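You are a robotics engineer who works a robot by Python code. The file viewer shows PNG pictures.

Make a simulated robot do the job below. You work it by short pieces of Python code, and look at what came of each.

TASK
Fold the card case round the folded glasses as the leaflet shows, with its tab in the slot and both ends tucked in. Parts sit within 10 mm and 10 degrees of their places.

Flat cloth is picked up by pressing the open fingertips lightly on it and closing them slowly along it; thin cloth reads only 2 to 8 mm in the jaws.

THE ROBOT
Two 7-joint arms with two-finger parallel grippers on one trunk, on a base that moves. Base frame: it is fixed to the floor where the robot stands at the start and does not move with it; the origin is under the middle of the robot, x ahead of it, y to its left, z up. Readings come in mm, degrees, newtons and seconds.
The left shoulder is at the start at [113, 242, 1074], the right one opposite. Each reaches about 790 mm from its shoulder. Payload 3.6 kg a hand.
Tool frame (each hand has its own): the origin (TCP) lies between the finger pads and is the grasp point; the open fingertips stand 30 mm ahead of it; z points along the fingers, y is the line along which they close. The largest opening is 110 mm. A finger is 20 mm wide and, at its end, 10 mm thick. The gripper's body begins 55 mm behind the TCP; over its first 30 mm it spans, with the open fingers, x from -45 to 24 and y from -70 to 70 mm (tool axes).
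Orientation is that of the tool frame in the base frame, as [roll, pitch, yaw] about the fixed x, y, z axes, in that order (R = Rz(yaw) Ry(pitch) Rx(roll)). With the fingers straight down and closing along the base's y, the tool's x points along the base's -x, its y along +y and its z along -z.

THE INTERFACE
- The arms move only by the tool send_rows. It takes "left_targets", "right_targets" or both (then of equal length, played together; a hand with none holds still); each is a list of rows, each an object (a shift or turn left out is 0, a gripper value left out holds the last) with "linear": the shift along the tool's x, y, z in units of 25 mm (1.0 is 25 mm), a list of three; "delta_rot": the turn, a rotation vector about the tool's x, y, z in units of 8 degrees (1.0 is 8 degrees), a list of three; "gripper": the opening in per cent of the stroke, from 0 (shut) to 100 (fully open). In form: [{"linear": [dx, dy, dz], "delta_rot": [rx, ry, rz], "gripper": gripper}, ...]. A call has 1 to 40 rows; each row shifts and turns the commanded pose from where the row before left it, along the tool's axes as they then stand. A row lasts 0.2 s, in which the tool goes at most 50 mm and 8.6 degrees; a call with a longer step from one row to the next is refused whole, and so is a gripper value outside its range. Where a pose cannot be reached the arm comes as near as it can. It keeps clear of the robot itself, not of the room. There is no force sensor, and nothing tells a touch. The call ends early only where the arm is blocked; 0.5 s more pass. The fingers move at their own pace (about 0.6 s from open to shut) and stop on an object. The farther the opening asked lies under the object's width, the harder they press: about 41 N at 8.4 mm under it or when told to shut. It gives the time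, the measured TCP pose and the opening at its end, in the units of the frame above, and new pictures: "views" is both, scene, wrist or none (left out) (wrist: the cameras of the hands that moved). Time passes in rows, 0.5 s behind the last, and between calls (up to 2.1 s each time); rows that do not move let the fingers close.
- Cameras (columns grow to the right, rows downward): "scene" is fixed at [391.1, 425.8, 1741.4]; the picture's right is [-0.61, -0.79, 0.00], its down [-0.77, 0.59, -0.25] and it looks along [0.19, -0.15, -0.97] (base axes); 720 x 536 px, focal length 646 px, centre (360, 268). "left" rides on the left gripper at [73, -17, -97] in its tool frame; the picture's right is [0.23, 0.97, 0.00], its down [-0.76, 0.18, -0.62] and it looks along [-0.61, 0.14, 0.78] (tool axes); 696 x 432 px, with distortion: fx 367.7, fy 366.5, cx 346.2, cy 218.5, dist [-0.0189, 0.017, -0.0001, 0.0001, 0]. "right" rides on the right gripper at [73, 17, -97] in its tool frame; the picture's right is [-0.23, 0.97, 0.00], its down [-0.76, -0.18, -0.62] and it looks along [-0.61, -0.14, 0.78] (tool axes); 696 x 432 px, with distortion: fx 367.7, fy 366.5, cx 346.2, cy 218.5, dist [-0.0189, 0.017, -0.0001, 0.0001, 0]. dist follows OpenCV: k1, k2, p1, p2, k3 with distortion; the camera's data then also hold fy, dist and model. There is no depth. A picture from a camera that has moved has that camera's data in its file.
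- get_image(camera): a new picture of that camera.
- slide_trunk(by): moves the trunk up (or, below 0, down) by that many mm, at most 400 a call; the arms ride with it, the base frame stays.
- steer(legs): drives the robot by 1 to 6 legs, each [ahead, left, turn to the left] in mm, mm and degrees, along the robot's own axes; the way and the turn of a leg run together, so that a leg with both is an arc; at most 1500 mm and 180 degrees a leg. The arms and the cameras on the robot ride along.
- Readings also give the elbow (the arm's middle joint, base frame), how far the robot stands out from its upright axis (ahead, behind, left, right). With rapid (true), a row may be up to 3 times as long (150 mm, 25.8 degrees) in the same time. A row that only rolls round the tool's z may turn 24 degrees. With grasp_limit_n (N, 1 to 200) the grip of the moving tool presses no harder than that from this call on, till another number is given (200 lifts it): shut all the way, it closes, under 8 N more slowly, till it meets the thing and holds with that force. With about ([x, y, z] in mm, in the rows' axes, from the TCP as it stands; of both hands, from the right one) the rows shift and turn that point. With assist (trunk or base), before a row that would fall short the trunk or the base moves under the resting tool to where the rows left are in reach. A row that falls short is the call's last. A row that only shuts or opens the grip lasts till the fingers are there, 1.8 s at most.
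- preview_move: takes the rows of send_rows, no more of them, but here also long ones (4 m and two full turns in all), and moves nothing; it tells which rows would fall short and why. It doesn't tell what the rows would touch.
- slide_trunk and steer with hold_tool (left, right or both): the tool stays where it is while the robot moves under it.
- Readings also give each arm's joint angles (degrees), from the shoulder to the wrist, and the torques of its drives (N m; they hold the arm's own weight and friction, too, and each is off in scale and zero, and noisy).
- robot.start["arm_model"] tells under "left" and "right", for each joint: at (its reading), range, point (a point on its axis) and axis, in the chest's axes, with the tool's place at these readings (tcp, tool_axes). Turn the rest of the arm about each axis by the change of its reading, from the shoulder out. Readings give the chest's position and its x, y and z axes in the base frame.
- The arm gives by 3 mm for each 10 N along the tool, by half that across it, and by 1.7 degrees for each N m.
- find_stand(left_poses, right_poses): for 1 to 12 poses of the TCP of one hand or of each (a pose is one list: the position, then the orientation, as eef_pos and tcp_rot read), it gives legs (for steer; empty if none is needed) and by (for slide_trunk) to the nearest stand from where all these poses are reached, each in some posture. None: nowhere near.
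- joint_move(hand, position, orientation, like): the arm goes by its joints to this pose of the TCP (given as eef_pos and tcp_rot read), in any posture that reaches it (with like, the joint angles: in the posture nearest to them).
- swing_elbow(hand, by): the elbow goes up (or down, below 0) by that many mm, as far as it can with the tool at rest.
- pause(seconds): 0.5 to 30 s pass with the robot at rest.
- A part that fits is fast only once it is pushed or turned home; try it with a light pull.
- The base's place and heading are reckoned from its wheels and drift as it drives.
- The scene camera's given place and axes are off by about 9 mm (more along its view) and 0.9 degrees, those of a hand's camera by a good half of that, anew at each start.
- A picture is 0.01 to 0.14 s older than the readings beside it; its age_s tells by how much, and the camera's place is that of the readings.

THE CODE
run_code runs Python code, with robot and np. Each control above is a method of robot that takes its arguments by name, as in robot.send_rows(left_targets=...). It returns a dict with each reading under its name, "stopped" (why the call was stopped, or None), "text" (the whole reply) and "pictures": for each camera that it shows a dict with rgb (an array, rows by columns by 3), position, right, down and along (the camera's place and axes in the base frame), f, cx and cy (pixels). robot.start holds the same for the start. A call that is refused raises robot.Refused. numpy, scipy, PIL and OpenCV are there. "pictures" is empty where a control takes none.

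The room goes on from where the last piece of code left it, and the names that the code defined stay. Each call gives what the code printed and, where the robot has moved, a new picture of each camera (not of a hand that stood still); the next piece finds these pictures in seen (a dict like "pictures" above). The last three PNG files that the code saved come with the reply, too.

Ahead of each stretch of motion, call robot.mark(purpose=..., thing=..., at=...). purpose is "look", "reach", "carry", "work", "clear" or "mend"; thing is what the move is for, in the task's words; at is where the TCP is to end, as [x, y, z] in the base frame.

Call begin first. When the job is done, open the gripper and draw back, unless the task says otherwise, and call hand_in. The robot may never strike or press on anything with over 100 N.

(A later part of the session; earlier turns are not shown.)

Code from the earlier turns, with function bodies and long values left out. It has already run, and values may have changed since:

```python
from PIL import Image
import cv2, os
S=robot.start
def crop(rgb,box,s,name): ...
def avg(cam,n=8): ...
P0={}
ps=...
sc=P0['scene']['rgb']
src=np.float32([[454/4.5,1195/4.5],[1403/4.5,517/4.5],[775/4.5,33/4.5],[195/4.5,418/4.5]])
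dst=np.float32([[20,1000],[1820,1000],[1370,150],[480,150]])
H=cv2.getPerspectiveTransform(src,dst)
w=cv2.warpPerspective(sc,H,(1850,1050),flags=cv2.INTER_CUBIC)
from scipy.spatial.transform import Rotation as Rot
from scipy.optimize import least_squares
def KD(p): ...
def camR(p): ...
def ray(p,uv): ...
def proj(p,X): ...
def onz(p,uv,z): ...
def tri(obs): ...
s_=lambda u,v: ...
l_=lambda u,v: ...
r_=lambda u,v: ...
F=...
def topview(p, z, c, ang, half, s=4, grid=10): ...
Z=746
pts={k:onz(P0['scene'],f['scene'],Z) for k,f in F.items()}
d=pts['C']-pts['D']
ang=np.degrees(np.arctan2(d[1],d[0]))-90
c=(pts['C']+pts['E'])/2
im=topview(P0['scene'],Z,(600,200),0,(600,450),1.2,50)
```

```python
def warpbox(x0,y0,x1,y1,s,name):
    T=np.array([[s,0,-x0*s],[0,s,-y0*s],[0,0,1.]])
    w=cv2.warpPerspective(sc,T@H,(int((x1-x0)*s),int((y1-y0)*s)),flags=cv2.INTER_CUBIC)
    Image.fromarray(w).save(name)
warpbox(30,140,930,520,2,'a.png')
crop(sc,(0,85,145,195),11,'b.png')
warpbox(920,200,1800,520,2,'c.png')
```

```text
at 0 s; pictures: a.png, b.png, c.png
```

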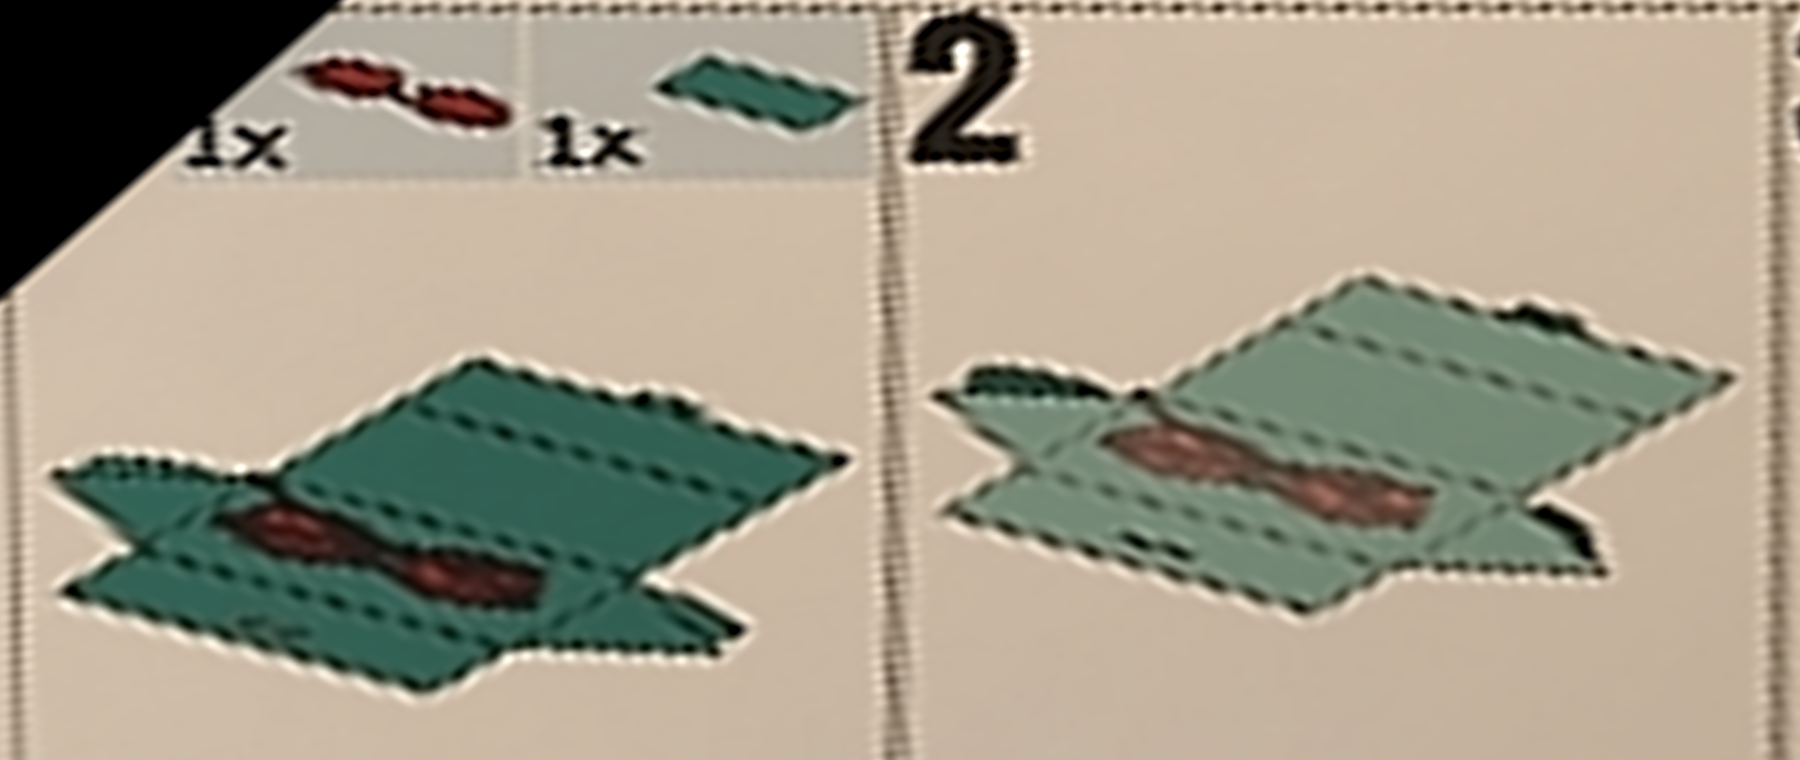

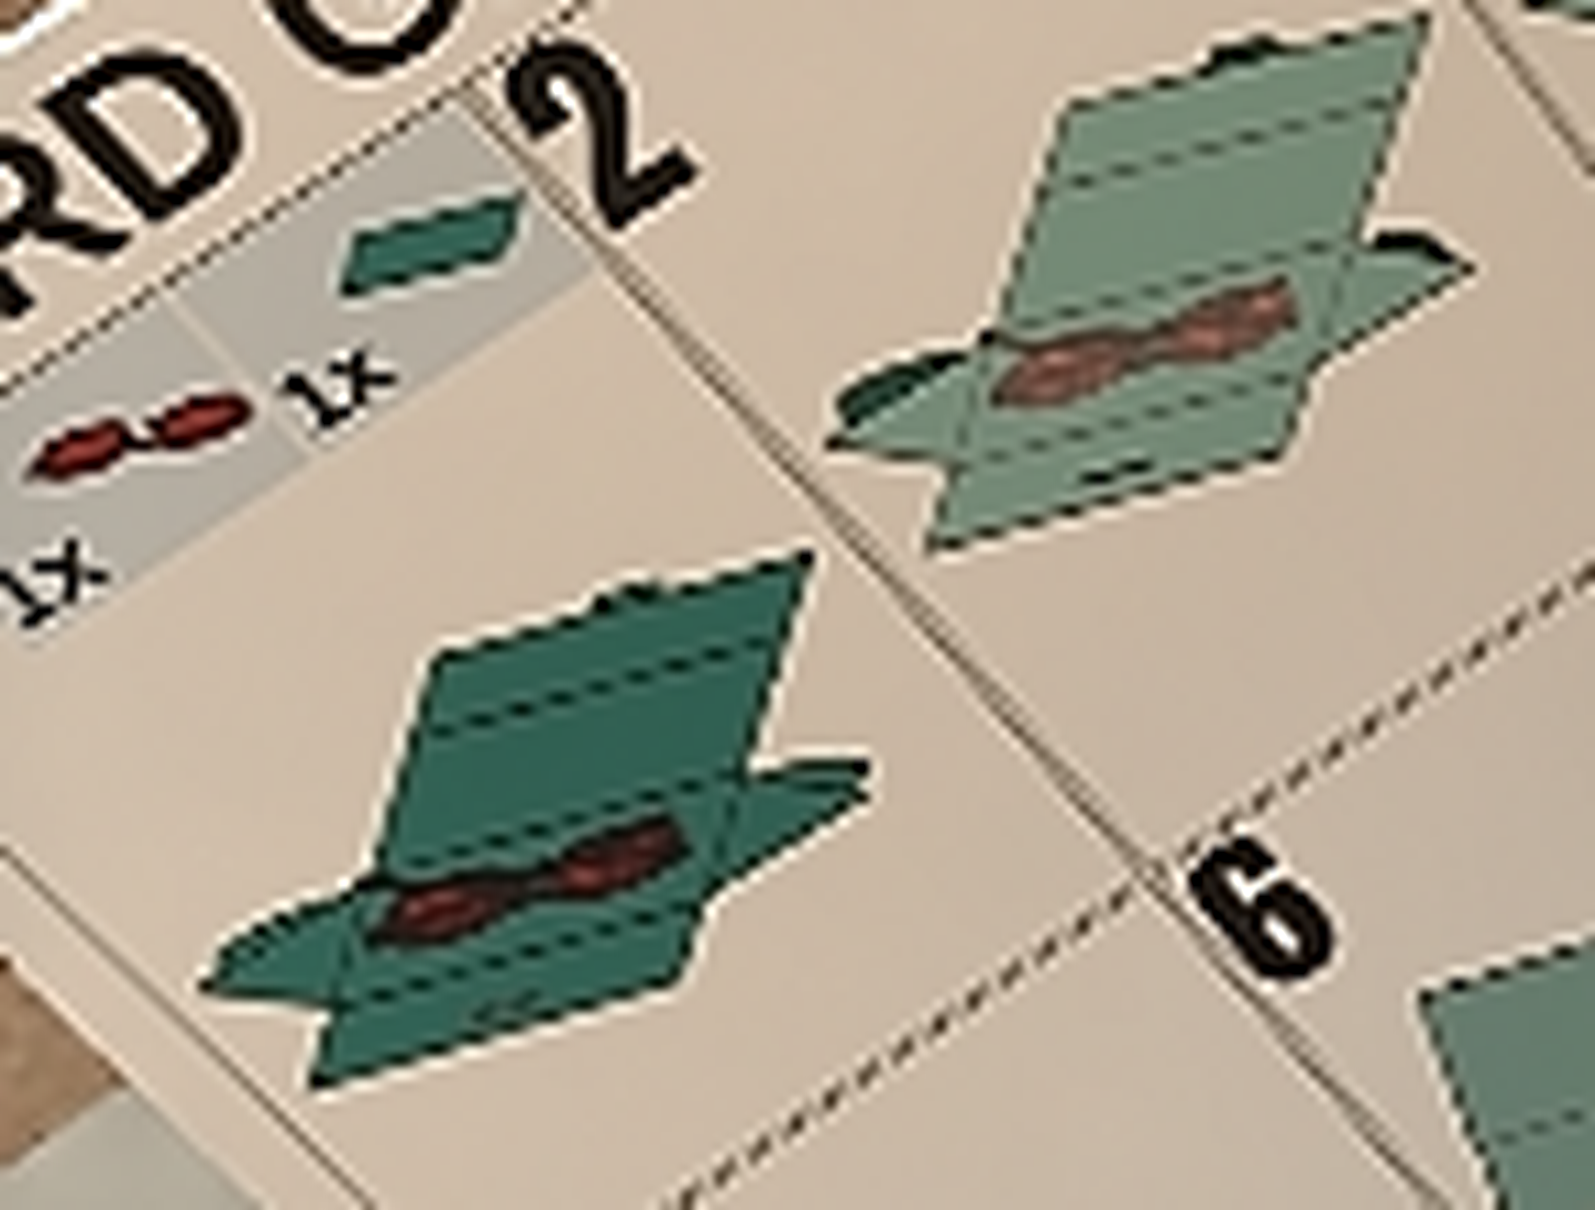

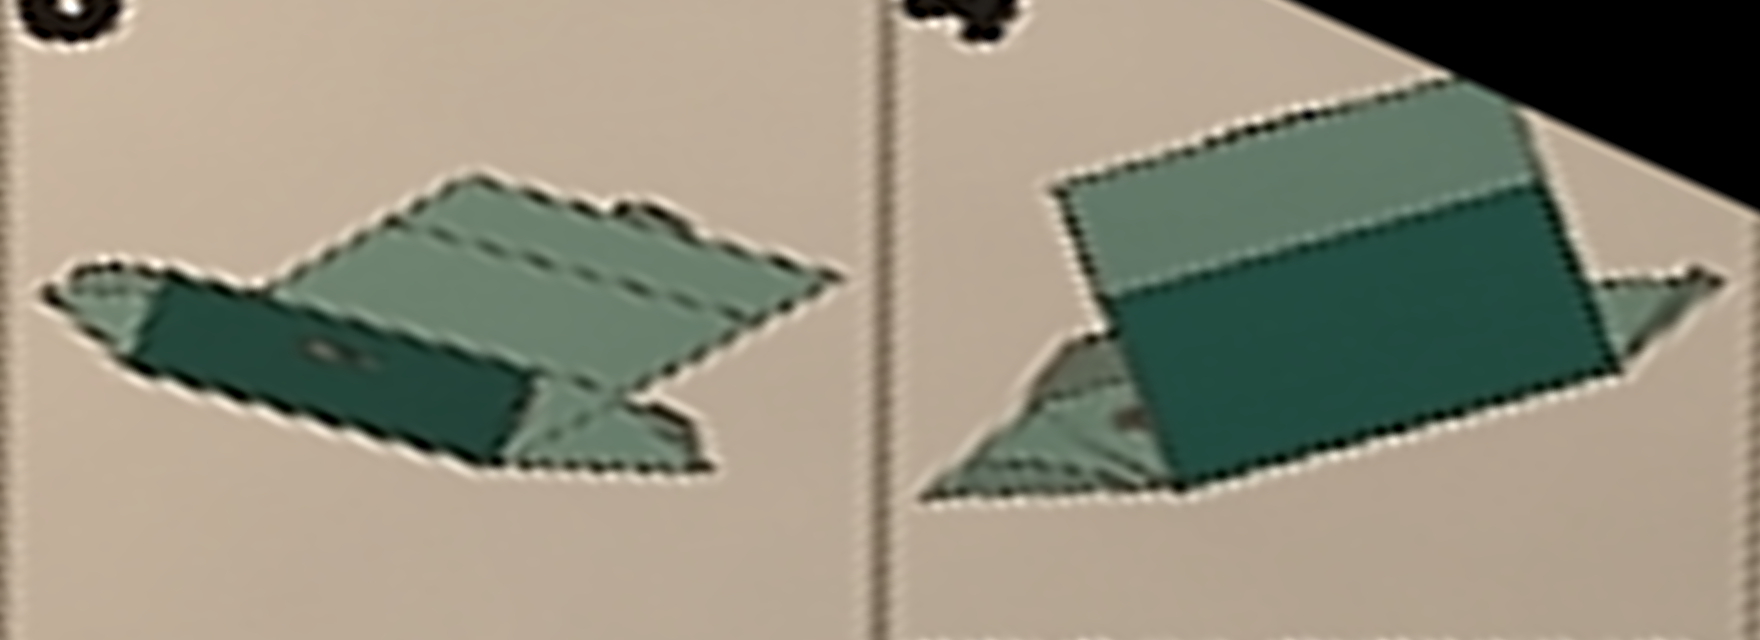

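```python
crop(P0['scene']['rgb'],(540,0,720,200),5,'a.png')
crop(P0['right']['rgb'],(0,0,360,360),3,'b.png')
print(onz(P0['right'],(160,140),746),onz(P0['right'],(180,160),746),onz(P0['scene'],(625,50),746),onz(P0['scene'],(685,95),746))
for z in (746,850,950): print(z,onz(P0['right'],(75,247),z),onz(P0['right'],(0,262),z),onz(P0['right'],(45,177),z))
print('table corners',onz(P0['right'],(269,80),746),onz(P0['scene'],(621,164),746),onz(P0['left'],(643,145),746),onz(P0['scene'],(168,526),746))
print('glasses',[onz(P0['left'],uv,752) for uv in [(315+170/9,165+330/9),(315+985/9,165+535/9)]])
print(robot.find_stand.__doc__)
print([a for a in dir(robot) if not a.startswith('_')])
```

```text
[ 489.94 -321.65  746.  ] [ 522.47 -311.11  746.  ] [ 617.23 -333.62  746.  ] [ 491.38 -354.33  746.  ]
746 [ 628.92 -556.21  746.  ] [ 630.55 -700.2   746.  ] [ 504.41 -506.99  746.  ]
850 [ 558.34 -431.6   850.  ] [ 559.58 -540.89  850.  ] [ 463.85 -394.24  850.  ]
950 [ 490.48 -311.78  950.  ] [ 491.34 -387.7   950.  ] [ 424.84 -285.83  950.  ]
table corners [ 450.1  -157.99  746.  ] [ 466.14 -180.44  746.  ] [447.47 742.98 746.  ] [457.92 724.75 746.  ]
glasses [array([620.57, 376.98, 752.  ]), array([630.84, 515.41, 752.  ])]
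None
['Refused', 'start']
at 0 s; pictures: a.png, b.png
```

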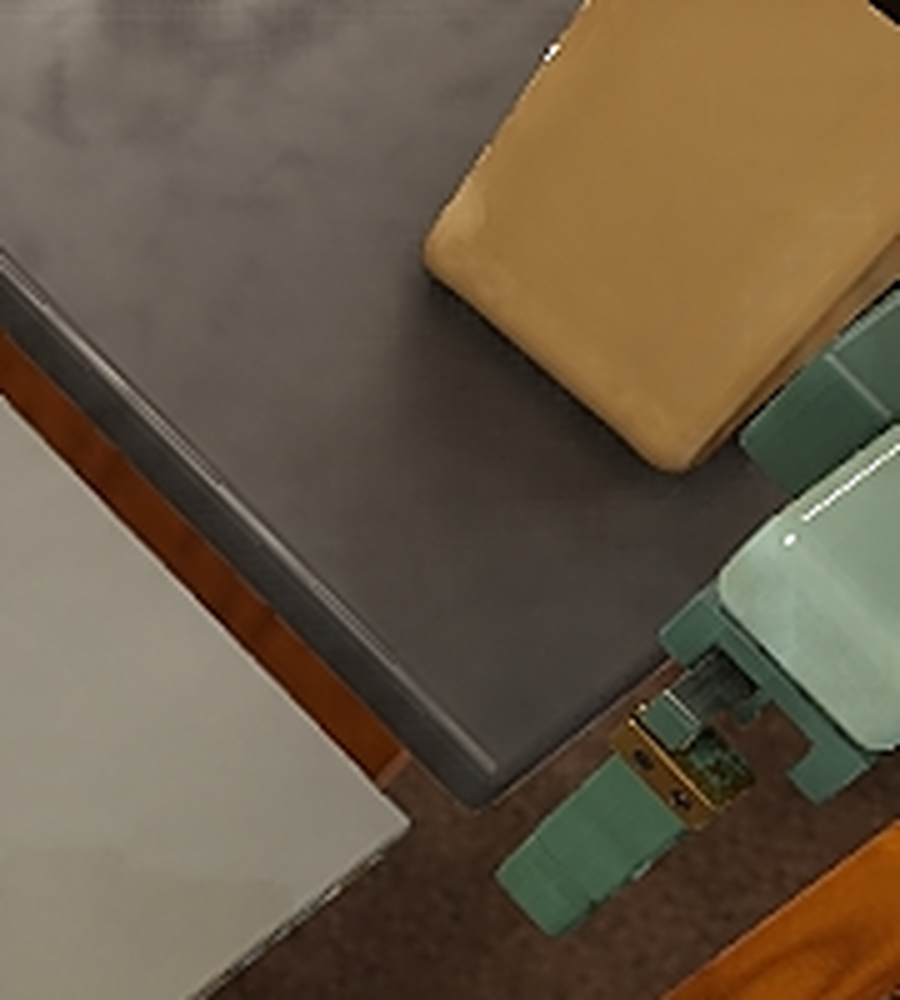

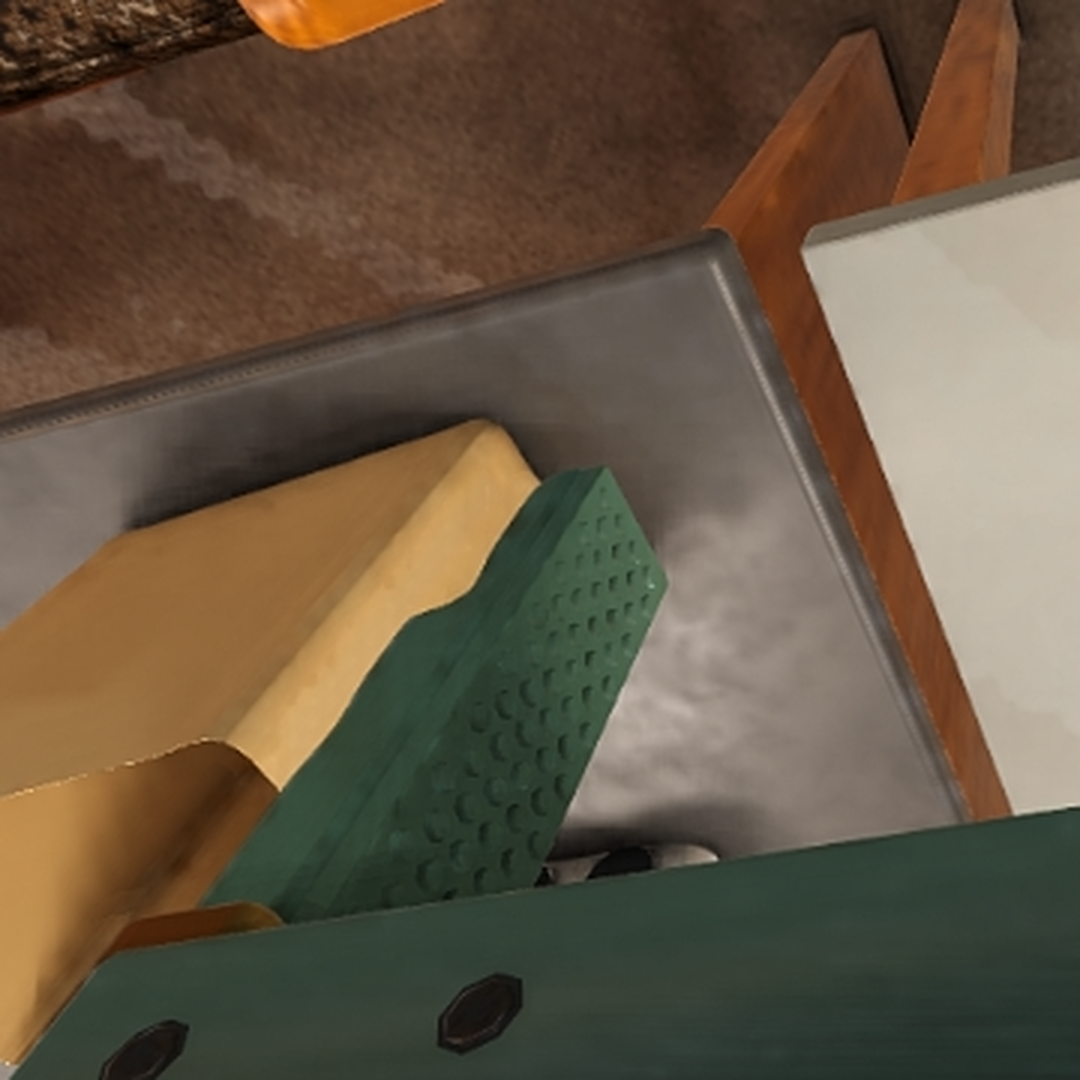

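```python
import pickle, copy
from scipy.interpolate import PchipInterpolator, CubicSpline
from scipy.spatial.transform import Slerp
def RR(rpy): return Rot.from_euler('xyz',rpy,degrees=True).as_matrix()
def rpy(R): return Rot.from_matrix(R).as_euler('xyz',degrees=True)
def rv(axis,deg): 
    a=np.array(axis,float); return Rot.from_rotvec(a/np.linalg.norm(a)*np.radians(deg)).as_matrix()
ez=np.array([0,0,1.])
def dirv(az): return np.array([np.cos(np.radians(az)),np.sin(np.radians(az)),0])
def down(phi):
    x=dirv(phi); z=-ez; return np.array([x,np.cross(z,x),z]).T
last=dict(S)
def meas(h,r=None):
    r=r or last; return np.array(r[h+'_eef_pos'],float),RR(r[h+'_tcp_rot'])
cmd={h:meas(h) for h in ('left','right')}
def mkrows(start,poses,grips=None):
    p,R=start;rows=[]
    for i,(q,Q) in enumerate(poses):
        row={'linear':(R.T@(q-p)/25).tolist(),'delta_rot':(np.degrees(Rot.from_matrix(R.T@Q).as_rotvec())/8).tolist()}
        if grips is not None and grips[i] is not None: row['gripper']=float(np.clip(grips[i]/1.1,0,100))
        rows.append(row);p,R=q,Q
    return rows
def smooth(start,wps,v=40,w=7.5,n=None):
    W=[start]+list(wps)
    P=np.array([a[0] for a in W],float);Rs=Rot.from_matrix([a[1] for a in W])
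    d=np.maximum(np.linalg.norm(np.diff(P,axis=0),axis=1)/v,np.degrees((Rs[:-1].inv()*Rs[1:]).magnitude())/w)+1e-3
    s=np.r_[0,np.cumsum(d)];f=PchipInterpolator(s,P);sl=Slerp(s,Rs)
    N=n or max(2,int(np.ceil(s[-1]))+2)
    while True:
        vel=np.minimum(1,np.minimum(np.arange(N)+.7,N-np.arange(N)-.3)/2.2);t=np.clip(np.cumsum(vel)/vel.sum()*s[-1],0,s[-1])
        out=[(f(x),sl(x).as_matrix()) for x in t]
        rows=mkrows(start,out)
        if max(np.linalg.norm(r['linear']) for r in rows)<1.95 and max(np.linalg.norm(r['delta_rot']) for r in rows)<1.06: return out
        N+=1
LOG=[]
def report(hs=('left','right')):
    for h in hs:
        p,R=meas(h);e=np.degrees(Rot.from_matrix(R@cmd[h][1].T).as_rotvec())
        print(h,'pos',p,'err',p-cmd[h][0],'roterr',e,'w',last[h+'_gripper_width'],'q',last[h+'_joint angles'],'elbow',last[h+'_elbow'])
def play(left=None,right=None,gl=None,gr=None,quiet=False,**kw):
    global last
    n=max(len(left or []),len(right or []));T={}
    for h,ps,g in (('left',left,gl),('right',right,gr)):
        if ps is None: continue
        ps=list(ps)+[ps[-1]]*(n-len(ps))
        if g is not None and np.isscalar(g): g=[g]+[None]*(n-1)
        if g is not None: g=list(g)+[None]*(n-len(g))
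        T[h]=(ps,g)
    for i in range(0,n,40):
        a={h+'_targets':mkrows(cmd[h],ps[i:i+40],None if g is None else g[i:i+40]) for h,(ps,g) in T.items()}
        r=robot.send_rows(**a,**kw);last=r;LOG.append(r)
        for h,(ps,g) in T.items(): cmd[h]=ps[i:i+40][-1]
        if r['stopped']:
            print('STOPPED',r['stopped'],r['text'])
            for h in T: cmd[h]=meas(h)
            break
    if not quiet: report(list(T))
    return r
def preview(h,poses,start=None):
    r=robot.preview_move(**{h+'_targets':mkrows(start or cmd[h],poses)});print(r['text'])
def snap(cam,n=3):
    p,_=avg(cam,n)
    if cam!='scene': p['tcp']=meas(cam);p['w']=last[cam+'_gripper_width']
    p['cam']=cam
    return p
for c in P0:
    P0[c]['cam']=c
    if c!='scene':P0[c]['tcp']=meas(c);P0[c]['w']=last[c+'_gripper_width']
robot.mark(purpose='reach',thing='card case',at=[514,340,1072])
last=robot.steer(legs=[[120,0,0]])
print(last['text'])
cmd={h:meas(h) for h in ('left','right')}
P1={c:snap(c,4) for c in ('scene','left','right')}
print(P1['scene']['position'])
```

```text
t: 2.2
left_eef_pos: [513.9, 340.9, 1071.4]
left_tcp_rot: [180.0, 0.0, -179.8]
left_gripper_width: 110.2
left_joint angles: [17.0, 133.5, 12.1, 119.8, 163.2, -95.2, 58.4]
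left_joint torques: [4.86, 4.89, 3.37, -4.68, -0.15, -0.01, -0.05]
left_elbow: [256.6, 467.9, 1291.5]
right_eef_pos: [528.2, -55.0, 1081.6]
right_tcp_rot: [179.9, 0.0, -179.9]
right_gripper_width: 109.8
right_joint angles: [138.8, 23.6, -90.0, 108.1, -93.9, 113.9, -132.1]
right_joint torques: [13.56, -0.49, 7.34, -3.84, -0.06, -0.07, 0.11]
right_elbow: [482.3, -338.2, 1239.2]
trunk travel left (down, up): [-192.0, 571.0]
robot x, y, heading: [121.3, -1.2, 0.5]
stands out: [467.0, 277.0, 542.0, 394.0]
chest position: [214.3, 2.0, 1078.7]
chest axes: [[0.9656, 0.002, -0.2601], [-0.0021, 1.0, -0.0001], [0.2601, 0.0006, 0.9656]]
[ 391.1  425.8 1741.4]
at 2 s; pictures: scene, right, left
```

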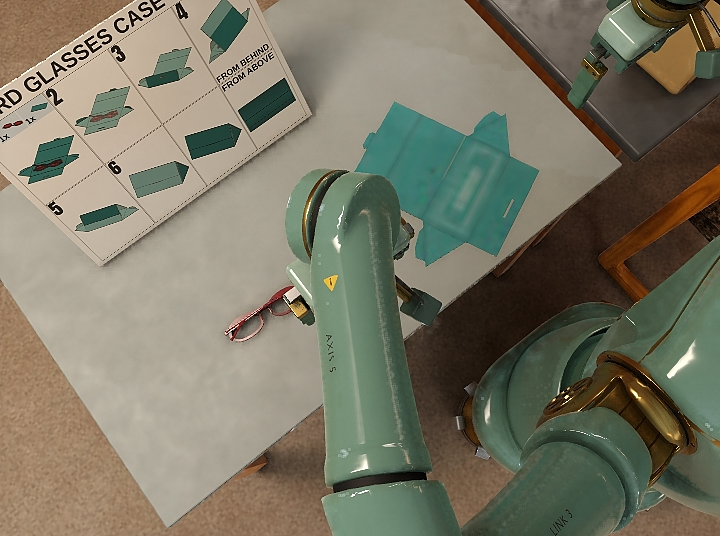

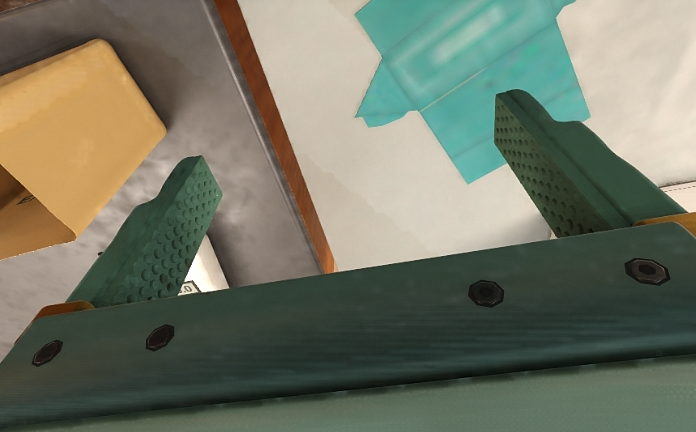

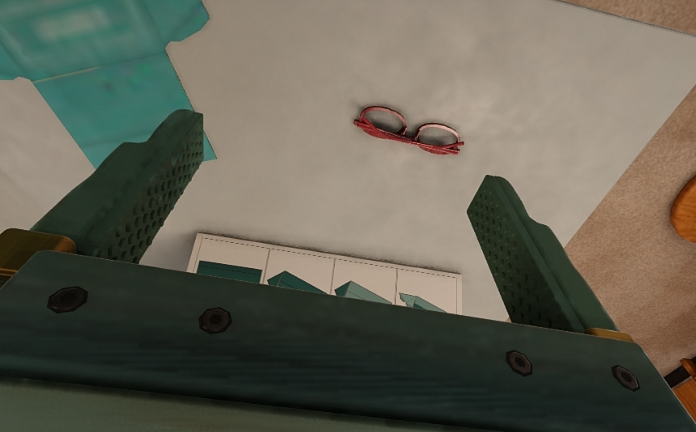

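```python
AM=S['arm_model']
def chest(r=None):
    r=r or last; return np.array(r['chest position'],float),np.array(r['chest axes'],float).T
def fk(h,q,ch=None):
    m=AM[h];cp,cR=ch or chest();R=np.eye(3);t=np.zeros(3);pts=[]
    for i in range(7):
        a=np.array(m['axis'][i]);pt=np.array(m['point'][i]);pts.append(cp+cR@(R@pt+t))
        Ri=rv(a,q[i]-m['at'][i]);t=t+R@(pt-Ri@pt);R=R@Ri
    return cp+cR@(R@np.array(m['tcp'])+t),cR@R@np.array(m['tool_axes']).T,np.array(pts)
def ik(h,p,R,q0,ch=None,wq=0.02):
    rg=np.array(AM[h]['range'],float);q0=np.clip(q0,rg[:,0]+.6,rg[:,1]-.6)
    def f(q):
        a,B,_=fk(h,q,ch);m=np.minimum(q-rg[:,0],rg[:,1]-q)
        return np.r_[a-p,np.degrees(Rot.from_matrix(B@R.T).as_rotvec())*3,wq*(q-q0),0.08*np.maximum(0,20-m)]
    s=least_squares(f,q0,bounds=(rg[:,0]+.5,rg[:,1]-.5));return s.x,np.linalg.norm(s.fun[:6])
print(fk('left',last['left_joint angles'])[0],fk('right',last['right_joint angles'])[0])
pre=(np.array([622,411,860.]),down(266))
pa=smooth(cmd['left'],[pre]);print(len(pa))
seq=[pre,(np.array([622,411,776.]),down(266)),(np.array([610,260,860.]),down(190)),(np.array([575,88,778.]),down(114.5))]
preview('left',seq)
q=np.array(last['left_joint angles']);st=cmd['left']
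for w in seq:
    for ps in smooth(st,[w])[1::2]+[w]: q,e=ik('left',*ps,q)
    st=w;print(q,e,fk('left',q)[2][3])
```

```text
[ 513.31  342.52 1071.85] [ 527.57  -53.54 1080.62]
14
left hand would fall short: row 4 (row 4: joint 1, 2 at its end (1 is at the shoulder); short by 54.0 mm and 21.0 degrees; another posture of the arm reaches the last pose; with assist the robot looks for a place from which the rows are in reach)
[-27.82 127.17  17.77 101.68 132.06 -66.48 128.17] 0.00036171419929133855 [ 385.36  487.17 1198.36]
[-43.6  127.19  22.12  98.18 122.17 -55.64 127.92] 0.0005187918477969331 [ 414.54  485.91 1153.48]
[-47.9  130.76  50.75 113.44 122.15 -79.23  88.57] 0.008335705882428903 [ 437.02  465.63 1157.89]
[-65.5  146.5   59.98 118.19 101.86 -65.46  36.46] 38.87335771496404 [ 504.92  395.35 1104.54]
at 2 s; pictures: scene
```

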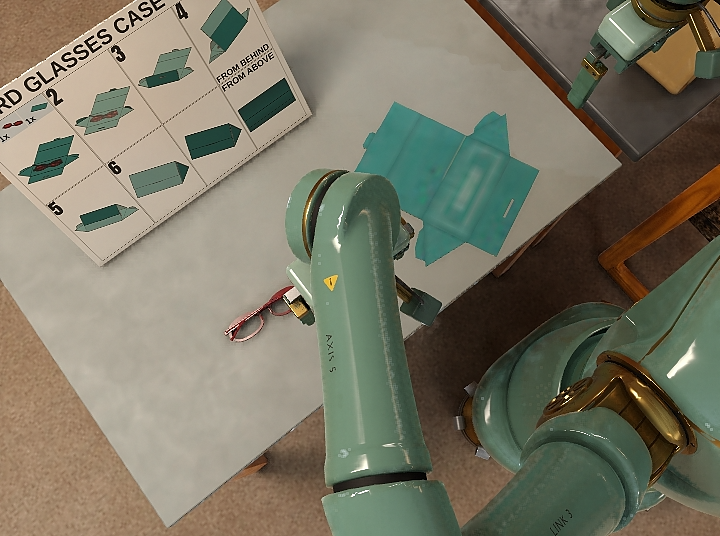

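```python
O=np.array([590,55,746.]);AZ=24.5
def C(u,v,z=0): return O+u*dirv(AZ-90)+v*dirv(AZ)+z*ez
def lean(R,az,deg): # top of the hand leans toward azimuth az
    return rv(np.cross(ez,dirv(az)),deg)@R
seqL=[pre,(np.array([622,411,776.]),down(266)),(np.array([610,260,860.]),down(190)),(C(-35,0,30),down(114.5)),
 (C(-120,15,30),down(144)),(C(-120,15,30),lean(down(144),234,30)),(C(0,165,30),down(114.5)),(C(0,165,30),lean(down(114.5),204.5,30)),(C(120,15,30),down(85)),(C(120,15,30),lean(down(85),175,30)),
 (C(0,-60,30),down(114.5)),(C(0,-50,50),lean(down(114.5),24.5,40)),(C(0,0,80),down(114.5)),(C(-120,0,30),down(204.5)),(C(-120,0,30),lean(down(204.5),114.5,50))]
for q0 in ([90,45,-90,100,90,-70,100],[90,45,-90,100,-90,70,-80],[90,45,-90,100,-90,70,100],[90,45,-90,100,90,-70,-100]):
    q=np.array(q0,float);st=seqL[0];print()
    q,e=ik('left',*st,q,wq=0.002)
    for w in seqL:
        for ps in smooth(st,[w])[2::3]+[w]: q,e=ik('left',*ps,q)
        st=w;print(q.round(),round(e,1),fk('left',q)[2][3].round())
```

```text
[ 107.   71.  -97.  102.  122. -103.  148.] 0.0 [ 359.  530. 1075.]
[ 97.  69. -99.  98. 110. -88. 142.] 0.0 [ 369.  525. 1049.]
[ 104.   56.  -93.  113.  121. -105.  100.] 0.0 [ 430.  486. 1069.]
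[  88.   28.  -91.  110.  106. -105.   50.] 0.0 [508. 367. 991.]
[  89.   45.  -93.  121.  104. -101.   73.] 0.0 [ 464.  443. 1004.]
[ 100.   28. -112.  124.  102. -124.  108.] 0.0 [ 518.  366. 1035.]
[  89.   19.  -83.   67.  108. -104.   15.] 0.0 [526. 317. 994.]
[  88.   22.  -91.   89.   76. -102.   37.] 0.0 [519. 336. 986.]
[  87.   -0.  -84.   71.  106. -109.   10.] 0.0 [529. 213. 978.]
[  84.    6.  -91.   94.   71. -103.   27.] 0.0 [524. 247. 960.]
[  88.   19.  -93.  112.  106. -107.   62.] 0.0 [523. 319. 983.]
[  81.   22.  -80.   88.  143. -110.   35.] 0.0 [508. 334. 955.]
[  92.   23.  -86.  106.  115. -113.   54.] 0.0 [ 525.  337. 1010.]
[ 91.  44. -96. 124. 103. -99. 136.] 0.0 [ 468.  441. 1012.]
[ 67.  71. -88. 130.  69. -27.  92.] 0.0 [336. 529. 995.]

[ 111.   71. -101.  102. -121.  101.  -95.] 0.0 [ 360.  530. 1081.]
[  99.   69. -103.   98. -120.   86.  -89.] 0.0 [ 370.  524. 1054.]
[ 114.   55. -106.  113. -118.   96. -142.] 0.0 [ 432.  484. 1098.]
[ 129.    9. -141.  111.  -91.   46. -171.] 3.3 [ 525.  274. 1182.]
[ 118.   36. -127.  121. -116.   70. -152.] 0.0 [ 494.  411. 1116.]
[ 115.   20. -129.  124. -145.  102. -139.] 0.0 [ 532.  328. 1107.]
[ 125.    9. -146.   90.  -95.   39. -171.] 59.4 [ 532.  275. 1159.]
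[ 121.    7. -140.   89. -122.   61. -170.] 0.1 [ 539.  264. 1136.]
[ 131.  -17. -146.   95.  -91.   27. -171.] 62.1 [ 507.  139. 1183.]
[ 124.  -13. -137.   94. -124.   53. -169.] 0.1 [ 523.  156. 1151.]
[ 124.    5. -130.  112.  -99.   56. -163.] 0.1 [ 535.  249. 1156.]
[ 107.   25. -113.  111.  -90.   62. -171.] 73.2 [ 527.  351. 1074.]
[ 133.    9. -133.  110.  -90.   54. -171.] 14.3 [ 517.  269. 1202.]
[ 117.   36. -127.  124. -118.   70.  -89.] 0.0 [ 496.  409. 1114.]
[  96.   68. -120.  130. -136.   17.  -80.] 0.0 [ 367.  524. 1037.]

[ 124.   70. -118.  102. -114.   94.  -92.] 0.0 [ 362.  527. 1104.]
[ 112.   67. -119.   98. -113.   80.  -86.] 0.0 [ 378.  521. 1077.]
[ 124.   53. -119.  113. -110.   87. -138.] 0.0 [ 435.  476. 1130.]
[ 129.    9. -141.  111.  -91.   46. -171.] 3.3 [ 525.  274. 1182.]
[ 118.   36. -127.  121. -116.   70. -152.] 0.0 [ 494.  411. 1116.]
[ 115.   20. -129.  124. -145.  102. -139.] 0.0 [ 532.  328. 1107.]
[ 125.    9. -146.   90.  -95.   39. -171.] 59.4 [ 532.  275. 1159.]
[ 121.    7. -140.   89. -122.   61. -170.] 0.1 [ 539.  264. 1136.]
[ 131.  -17. -146.   95.  -91.   27. -171.] 62.1 [ 507.  139. 1183.]
[ 124.  -13. -137.   94. -124.   53. -169.] 0.1 [ 523.  156. 1151.]
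[ 124.    5. -130.  112.  -99.   56. -163.] 0.1 [ 535.  249. 1156.]
[ 107.   25. -113.  111.  -90.   62. -171.] 73.2 [ 527.  351. 1074.]
[ 133.    9. -133.  110.  -90.   54. -171.] 14.3 [ 517.  269. 1202.]
[ 117.   36. -127.  124. -118.   70.  -89.] 0.0 [ 496.  409. 1114.]
[  96.   68. -120.  130. -136.   17.  -80.] 0.0 [ 367.  524. 1037.]

[  53.   54.  -21.  103.  138. -163. -171.] 15.2 [372. 489. 938.]
[  44.   45.  -18.  100.  124. -163. -171.] 39.7 [365. 458. 888.]
[  86.   43.  -72.  126.  146. -163. -171.] 118.1 [ 468.  437. 1001.]
[ 102.   -3. -136.  142.  109. -163. -171.] 207.3 [ 541.  205. 1035.]
[  93.   19. -114.  141.  123. -163. -171.] 162.3 [ 527.  321. 1001.]
[ 101.    8. -129.  133.  128. -163. -171.] 110.0 [ 542.  268. 1032.]
[ 105.   -1. -146.  124.   97. -163. -171.] 291.9 [ 544.  225. 1049.]
[ 105.   -4. -146.  115.  104. -163. -171.] 232.2 [ 543.  206. 1051.]
[ 107.  -22. -146.  128.   97. -163. -171.] 294.5 [ 515.  110. 1059.]
[ 108.  -22. -146.  122.   99. -163. -171.] 235.0 [ 516.  110. 1062.]
[  97.   -7. -124.  138.  118. -163. -171.] 191.4 [ 534.  180. 1017.]
[  80.    8.  -82.  140.  141. -163. -171.] 264.0 [517. 259. 943.]
[ 105.   -3. -121.  141.  120. -163. -171.] 214.8 [ 543.  205. 1060.]
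[  64.   33.  -65.  126.  132. -163. -171.] 50.8 [449. 389. 900.]
[  41.   28.  -39.  143.  115. -163. -171.] 139.6 [378. 375. 829.]
at 2 s; pictures: none, as the robot has not moved
```

```python
qa=np.array(last['left_joint angles'])
pre=(np.array([622,411,870.]),down(266))
for q0 in ([107,71,-97,102,122,-103,148],[85,71,-70,102,122,-120,148],[70,65,-50,102,130,-130,148]):
    qb,e=ik('left',*pre,np.array(q0,float));print(qb,e)
    for t in np.linspace(0,1,7):
        a,B,pt=fk('left',qa+(qb-qa)*t);print('  ',a.round(),B[:,2],pt[3].round())
```

```text
[ 108.38   71.4   -96.62  101.81  123.18 -104.47  149.05] 0.0005578840344427836
   [ 513.  343. 1072.] [ 0. -0. -1.] [ 253.  466. 1294.]
   [ 508.  419. 1057.] [ 0.09 -0.09 -0.99] [ 210.  506. 1243.]
   [ 507.  464. 1013.] [ 0.13 -0.17 -0.98] [ 195.  536. 1181.]
   [520. 474. 958.] [ 0.12 -0.24 -0.96] [ 211.  552. 1122.]
   [549. 456. 909.] [ 0.07 -0.26 -0.96] [ 251.  556. 1080.]
   [584. 429. 878.] [ 0.02 -0.18 -0.98] [ 305.  548. 1065.]
   [622. 411. 870.] [ 0.  0. -1.] [ 359.  530. 1078.]
[  88.29   70.74  -71.8   101.81  122.93 -114.37  153.73] 0.006661972087214766
   [ 513.  343. 1072.] [ 0. -0. -1.] [ 253.  466. 1294.]
   [ 512.  412. 1059.] [ 0.07 -0.06 -1.  ] [ 220.  506. 1245.]
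   [ 512.  458. 1021.] [ 0.1  -0.12 -0.99] [ 208.  535. 1187.]
   [523. 476. 971.] [ 0.09 -0.17 -0.98] [ 221.  552. 1130.]
   [548. 468. 923.] [ 0.06 -0.18 -0.98] [ 254.  556. 1083.]
   [582. 442. 887.] [ 0.01 -0.13 -0.99] [ 303.  548. 1053.]
   [622. 411. 870.] [ 0. -0. -1.] [ 358.  529. 1045.]
[  78.1    69.13  -58.8   101.81  123.21 -120.5   156.65] 0.017502303779448395
   [ 513.  343. 1072.] [ 0. -0. -1.] [ 253.  466. 1294.]
   [ 513.  409. 1059.] [ 0.07 -0.05 -1.  ] [ 225.  506. 1245.]
   [ 515.  454. 1024.] [ 0.09 -0.1  -0.99] [ 216.  535. 1188.]
   [526. 474. 977.] [ 0.08 -0.14 -0.99] [ 228.  552. 1130.]
   [549. 470. 929.] [ 0.05 -0.15 -0.99] [ 259.  556. 1080.]
   [582. 446. 891.] [ 0.01 -0.11 -0.99] [ 304.  547. 1044.]
   [622. 411. 870.] [ 0. -0. -1.] [ 359.  527. 1026.]
at 2 s; pictures: none, as the robot has not moved
```

```python
robot.mark(purpose='reach',thing='glasses',at=[622,411,870])
last=robot.joint_move(hand='left',position=pre[0].tolist(),orientation=rpy(pre[1]).tolist(),like=[108,71,-97,102,123,-104,149])
print(last['text']);cmd['left']=pre;report(['left'])
L2=snap('left',4);SC2=snap('scene',2)
crop(L2['rgb'],(180,0,560,300),4,'a.png')
```

```text
t: 5.4
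left_eef_pos: [620.9, 410.3, 871.0]
left_tcp_rot: [-179.8, -0.1, -94.0]
left_gripper_width: 110.2
left_joint angles: [108.1, 72.1, -95.5, 102.4, 123.4, -105.2, 149.2]
left_joint torques: [7.89, -0.07, 5.83, -0.01, -0.14, 0.01, -0.11]
left_elbow: [357.0, 531.8, 1074.6]
right_eef_pos: [528.5, -55.0, 1081.6]
right_tcp_rot: [179.9, 0.0, -179.9]
right_gripper_width: 109.8
right_joint angles: [139.2, 23.6, -89.8, 108.0, -93.8, 114.2, -132.3]
right_joint torques: [13.21, -0.75, 7.24, -3.69, -0.04, -0.1, 0.11]
right_elbow: [481.1, -338.5, 1235.7]
trunk travel left (down, up): [-192.0, 571.0]
robot x, y, heading: [121.2, -1.2, 0.5]
stands out: [572.0, 277.0, 595.0, 394.0]
chest position: [216.7, -0.1, 1076.9]
chest axes: [[0.9648, 0.0019, -0.2631], [-0.0021, 1.0, -0.0002], [0.2631, 0.0007, 0.9648]]
left pos [620.9 410.3 871. ] err [-1.1 -0.7  1. ] roterr [-0.11 -0.19  0.  ] w 110.2 q [108.1, 72.1, -95.5, 102.4, 123.4, -105.2, 149.2] elbow [357.0, 531.8, 1074.6]
at 5 s; pictures: scene, left, a.png
```

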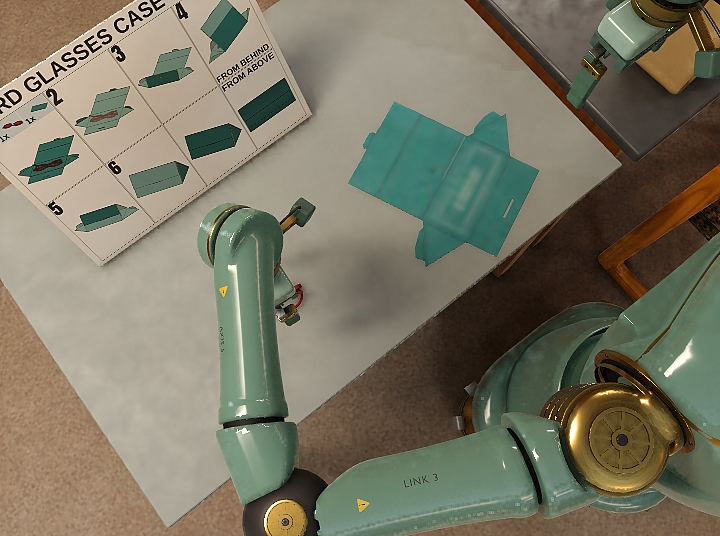

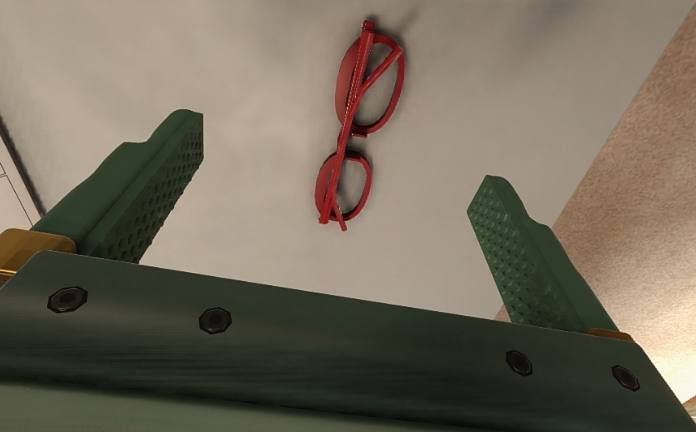

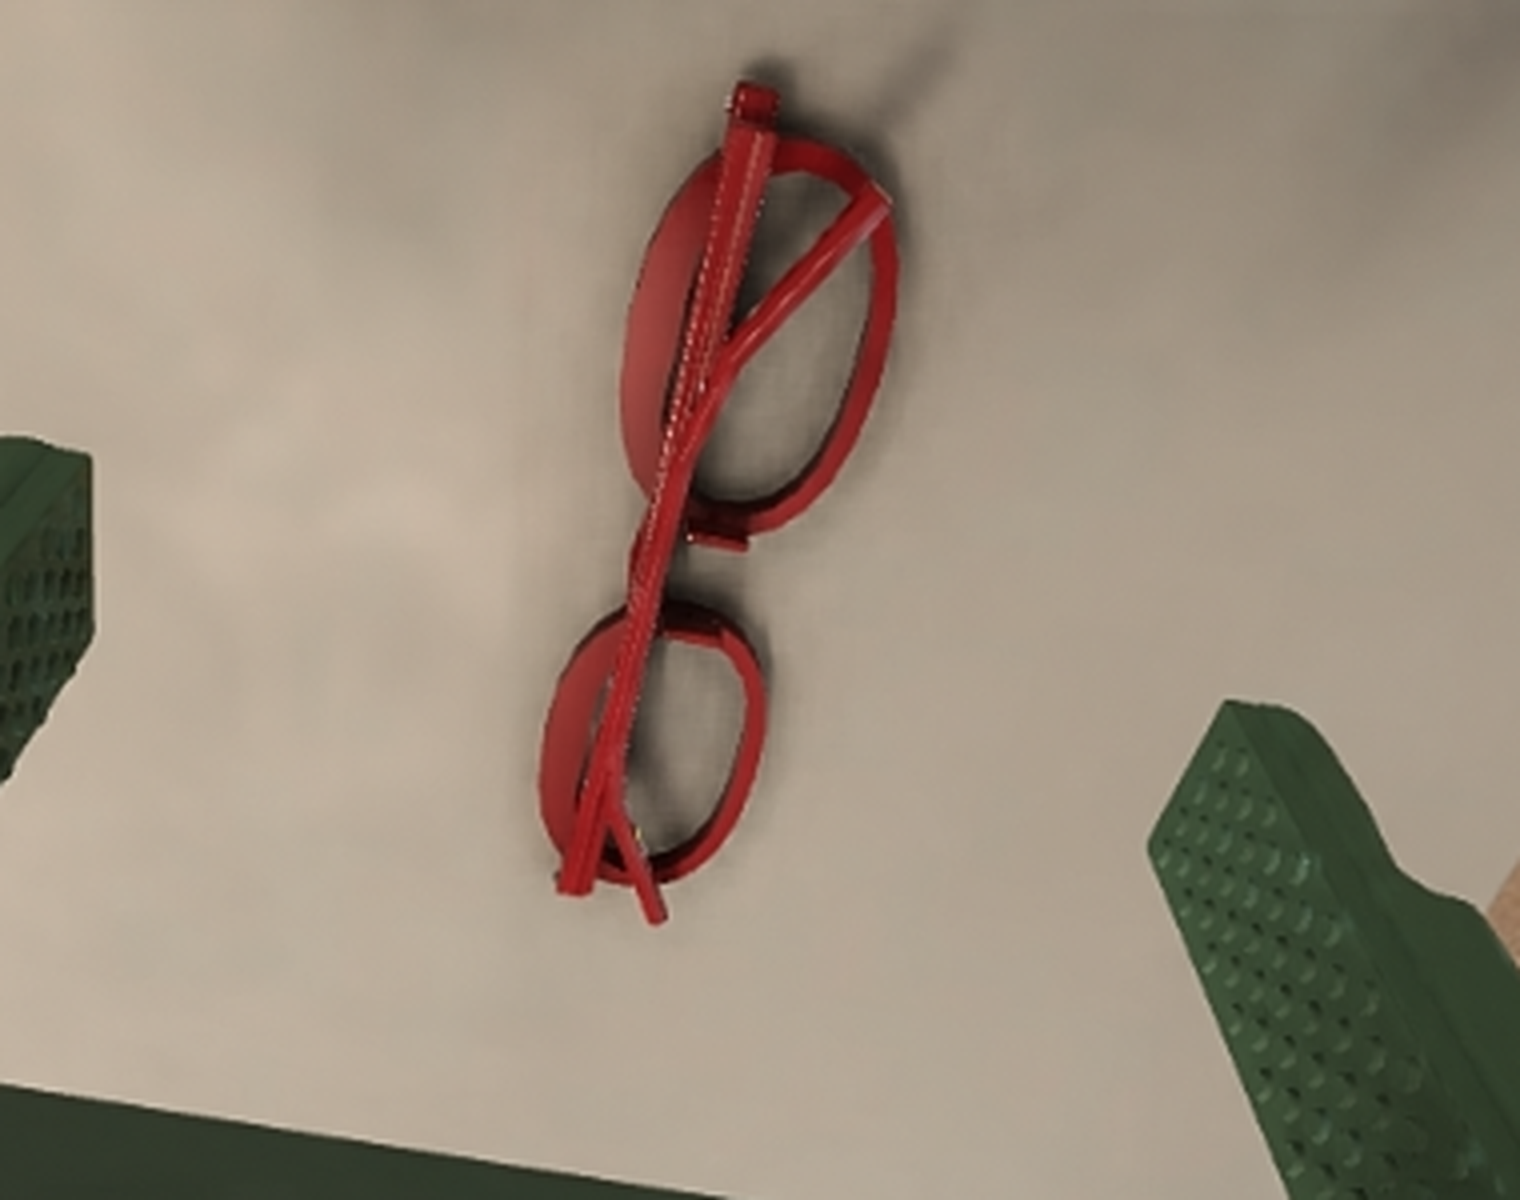

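```python
def tiles(items,name,r=14,s=12,cols=5):
    ims=[]
    for p,(u,v),lab in items:
        u0,v0=int(round(u))-r,int(round(v))-r
        im=np.array(Image.fromarray(p['rgb']).crop((u0,v0,u0+2*r,v0+2*r)).resize((2*r*s,2*r*s),Image.BICUBIC))
        lo,hi=np.percentile(im,(.5,99.5));im=np.clip((im-lo)/(hi-lo+1e-6)*230+15,0,255).astype(np.uint8).copy()
        c=(int((u-u0)*s),int((v-v0)*s))
        cv2.drawMarker(im,c,(255,255,0),cv2.MARKER_CROSS,24,1)
        cv2.putText(im,lab,(4,18),0,.6,(0,0,255),2);im[:2]=0;im[:,:2]=0;ims.append(im)
    while len(ims)%cols: ims.append(np.zeros_like(ims[0]))
    Image.fromarray(np.vstack([np.hstack(ims[i:i+cols]) for i in range(0,len(ims),cols)])).save(name)
FT={'left':{(1,-1):(203,114),(-1,-1):(203.5,158),(1,1):(486.5,175),(-1,1):(467,212)},
    'right':{(1,-1):(202,155.5),(-1,-1):(222.5,194.5),(1,1):(496,94.5),(-1,1):(494.5,142)}}
for h in FT:
    p=P1[h];t,R=p['tcp']
    for (sx,sy),uv in FT[h].items(): print(h,sx,sy,uv,proj(p,t+R@np.array([10*sx,55*sy,30]))[0])
tiles([(L2 if h=='left' else P1[h],uv,h+str(k)) for h in FT for k,uv in FT[h].items()],'a.png',cols=4)
crop(P1['left']['rgb'],(340,90,480,170),9,'b.png')
```

```text
left 1 -1 (203, 114) [204.3  110.04]
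left -1 -1 (203.5, 158) [204.61 157.54]
left 1 1 (486.5, 175) [484.28 169.43]
left -1 1 (467, 212) [463.55 207.89]
right 1 -1 (202, 155.5) [208.27 170.78]
right -1 -1 (222.5, 194.5) [229.18 209.49]
right 1 1 (496, 94.5) [491.53 111.04]
right -1 1 (494.5, 142) [490.92 158.99]
at 5 s; pictures: a.png, b.png
```

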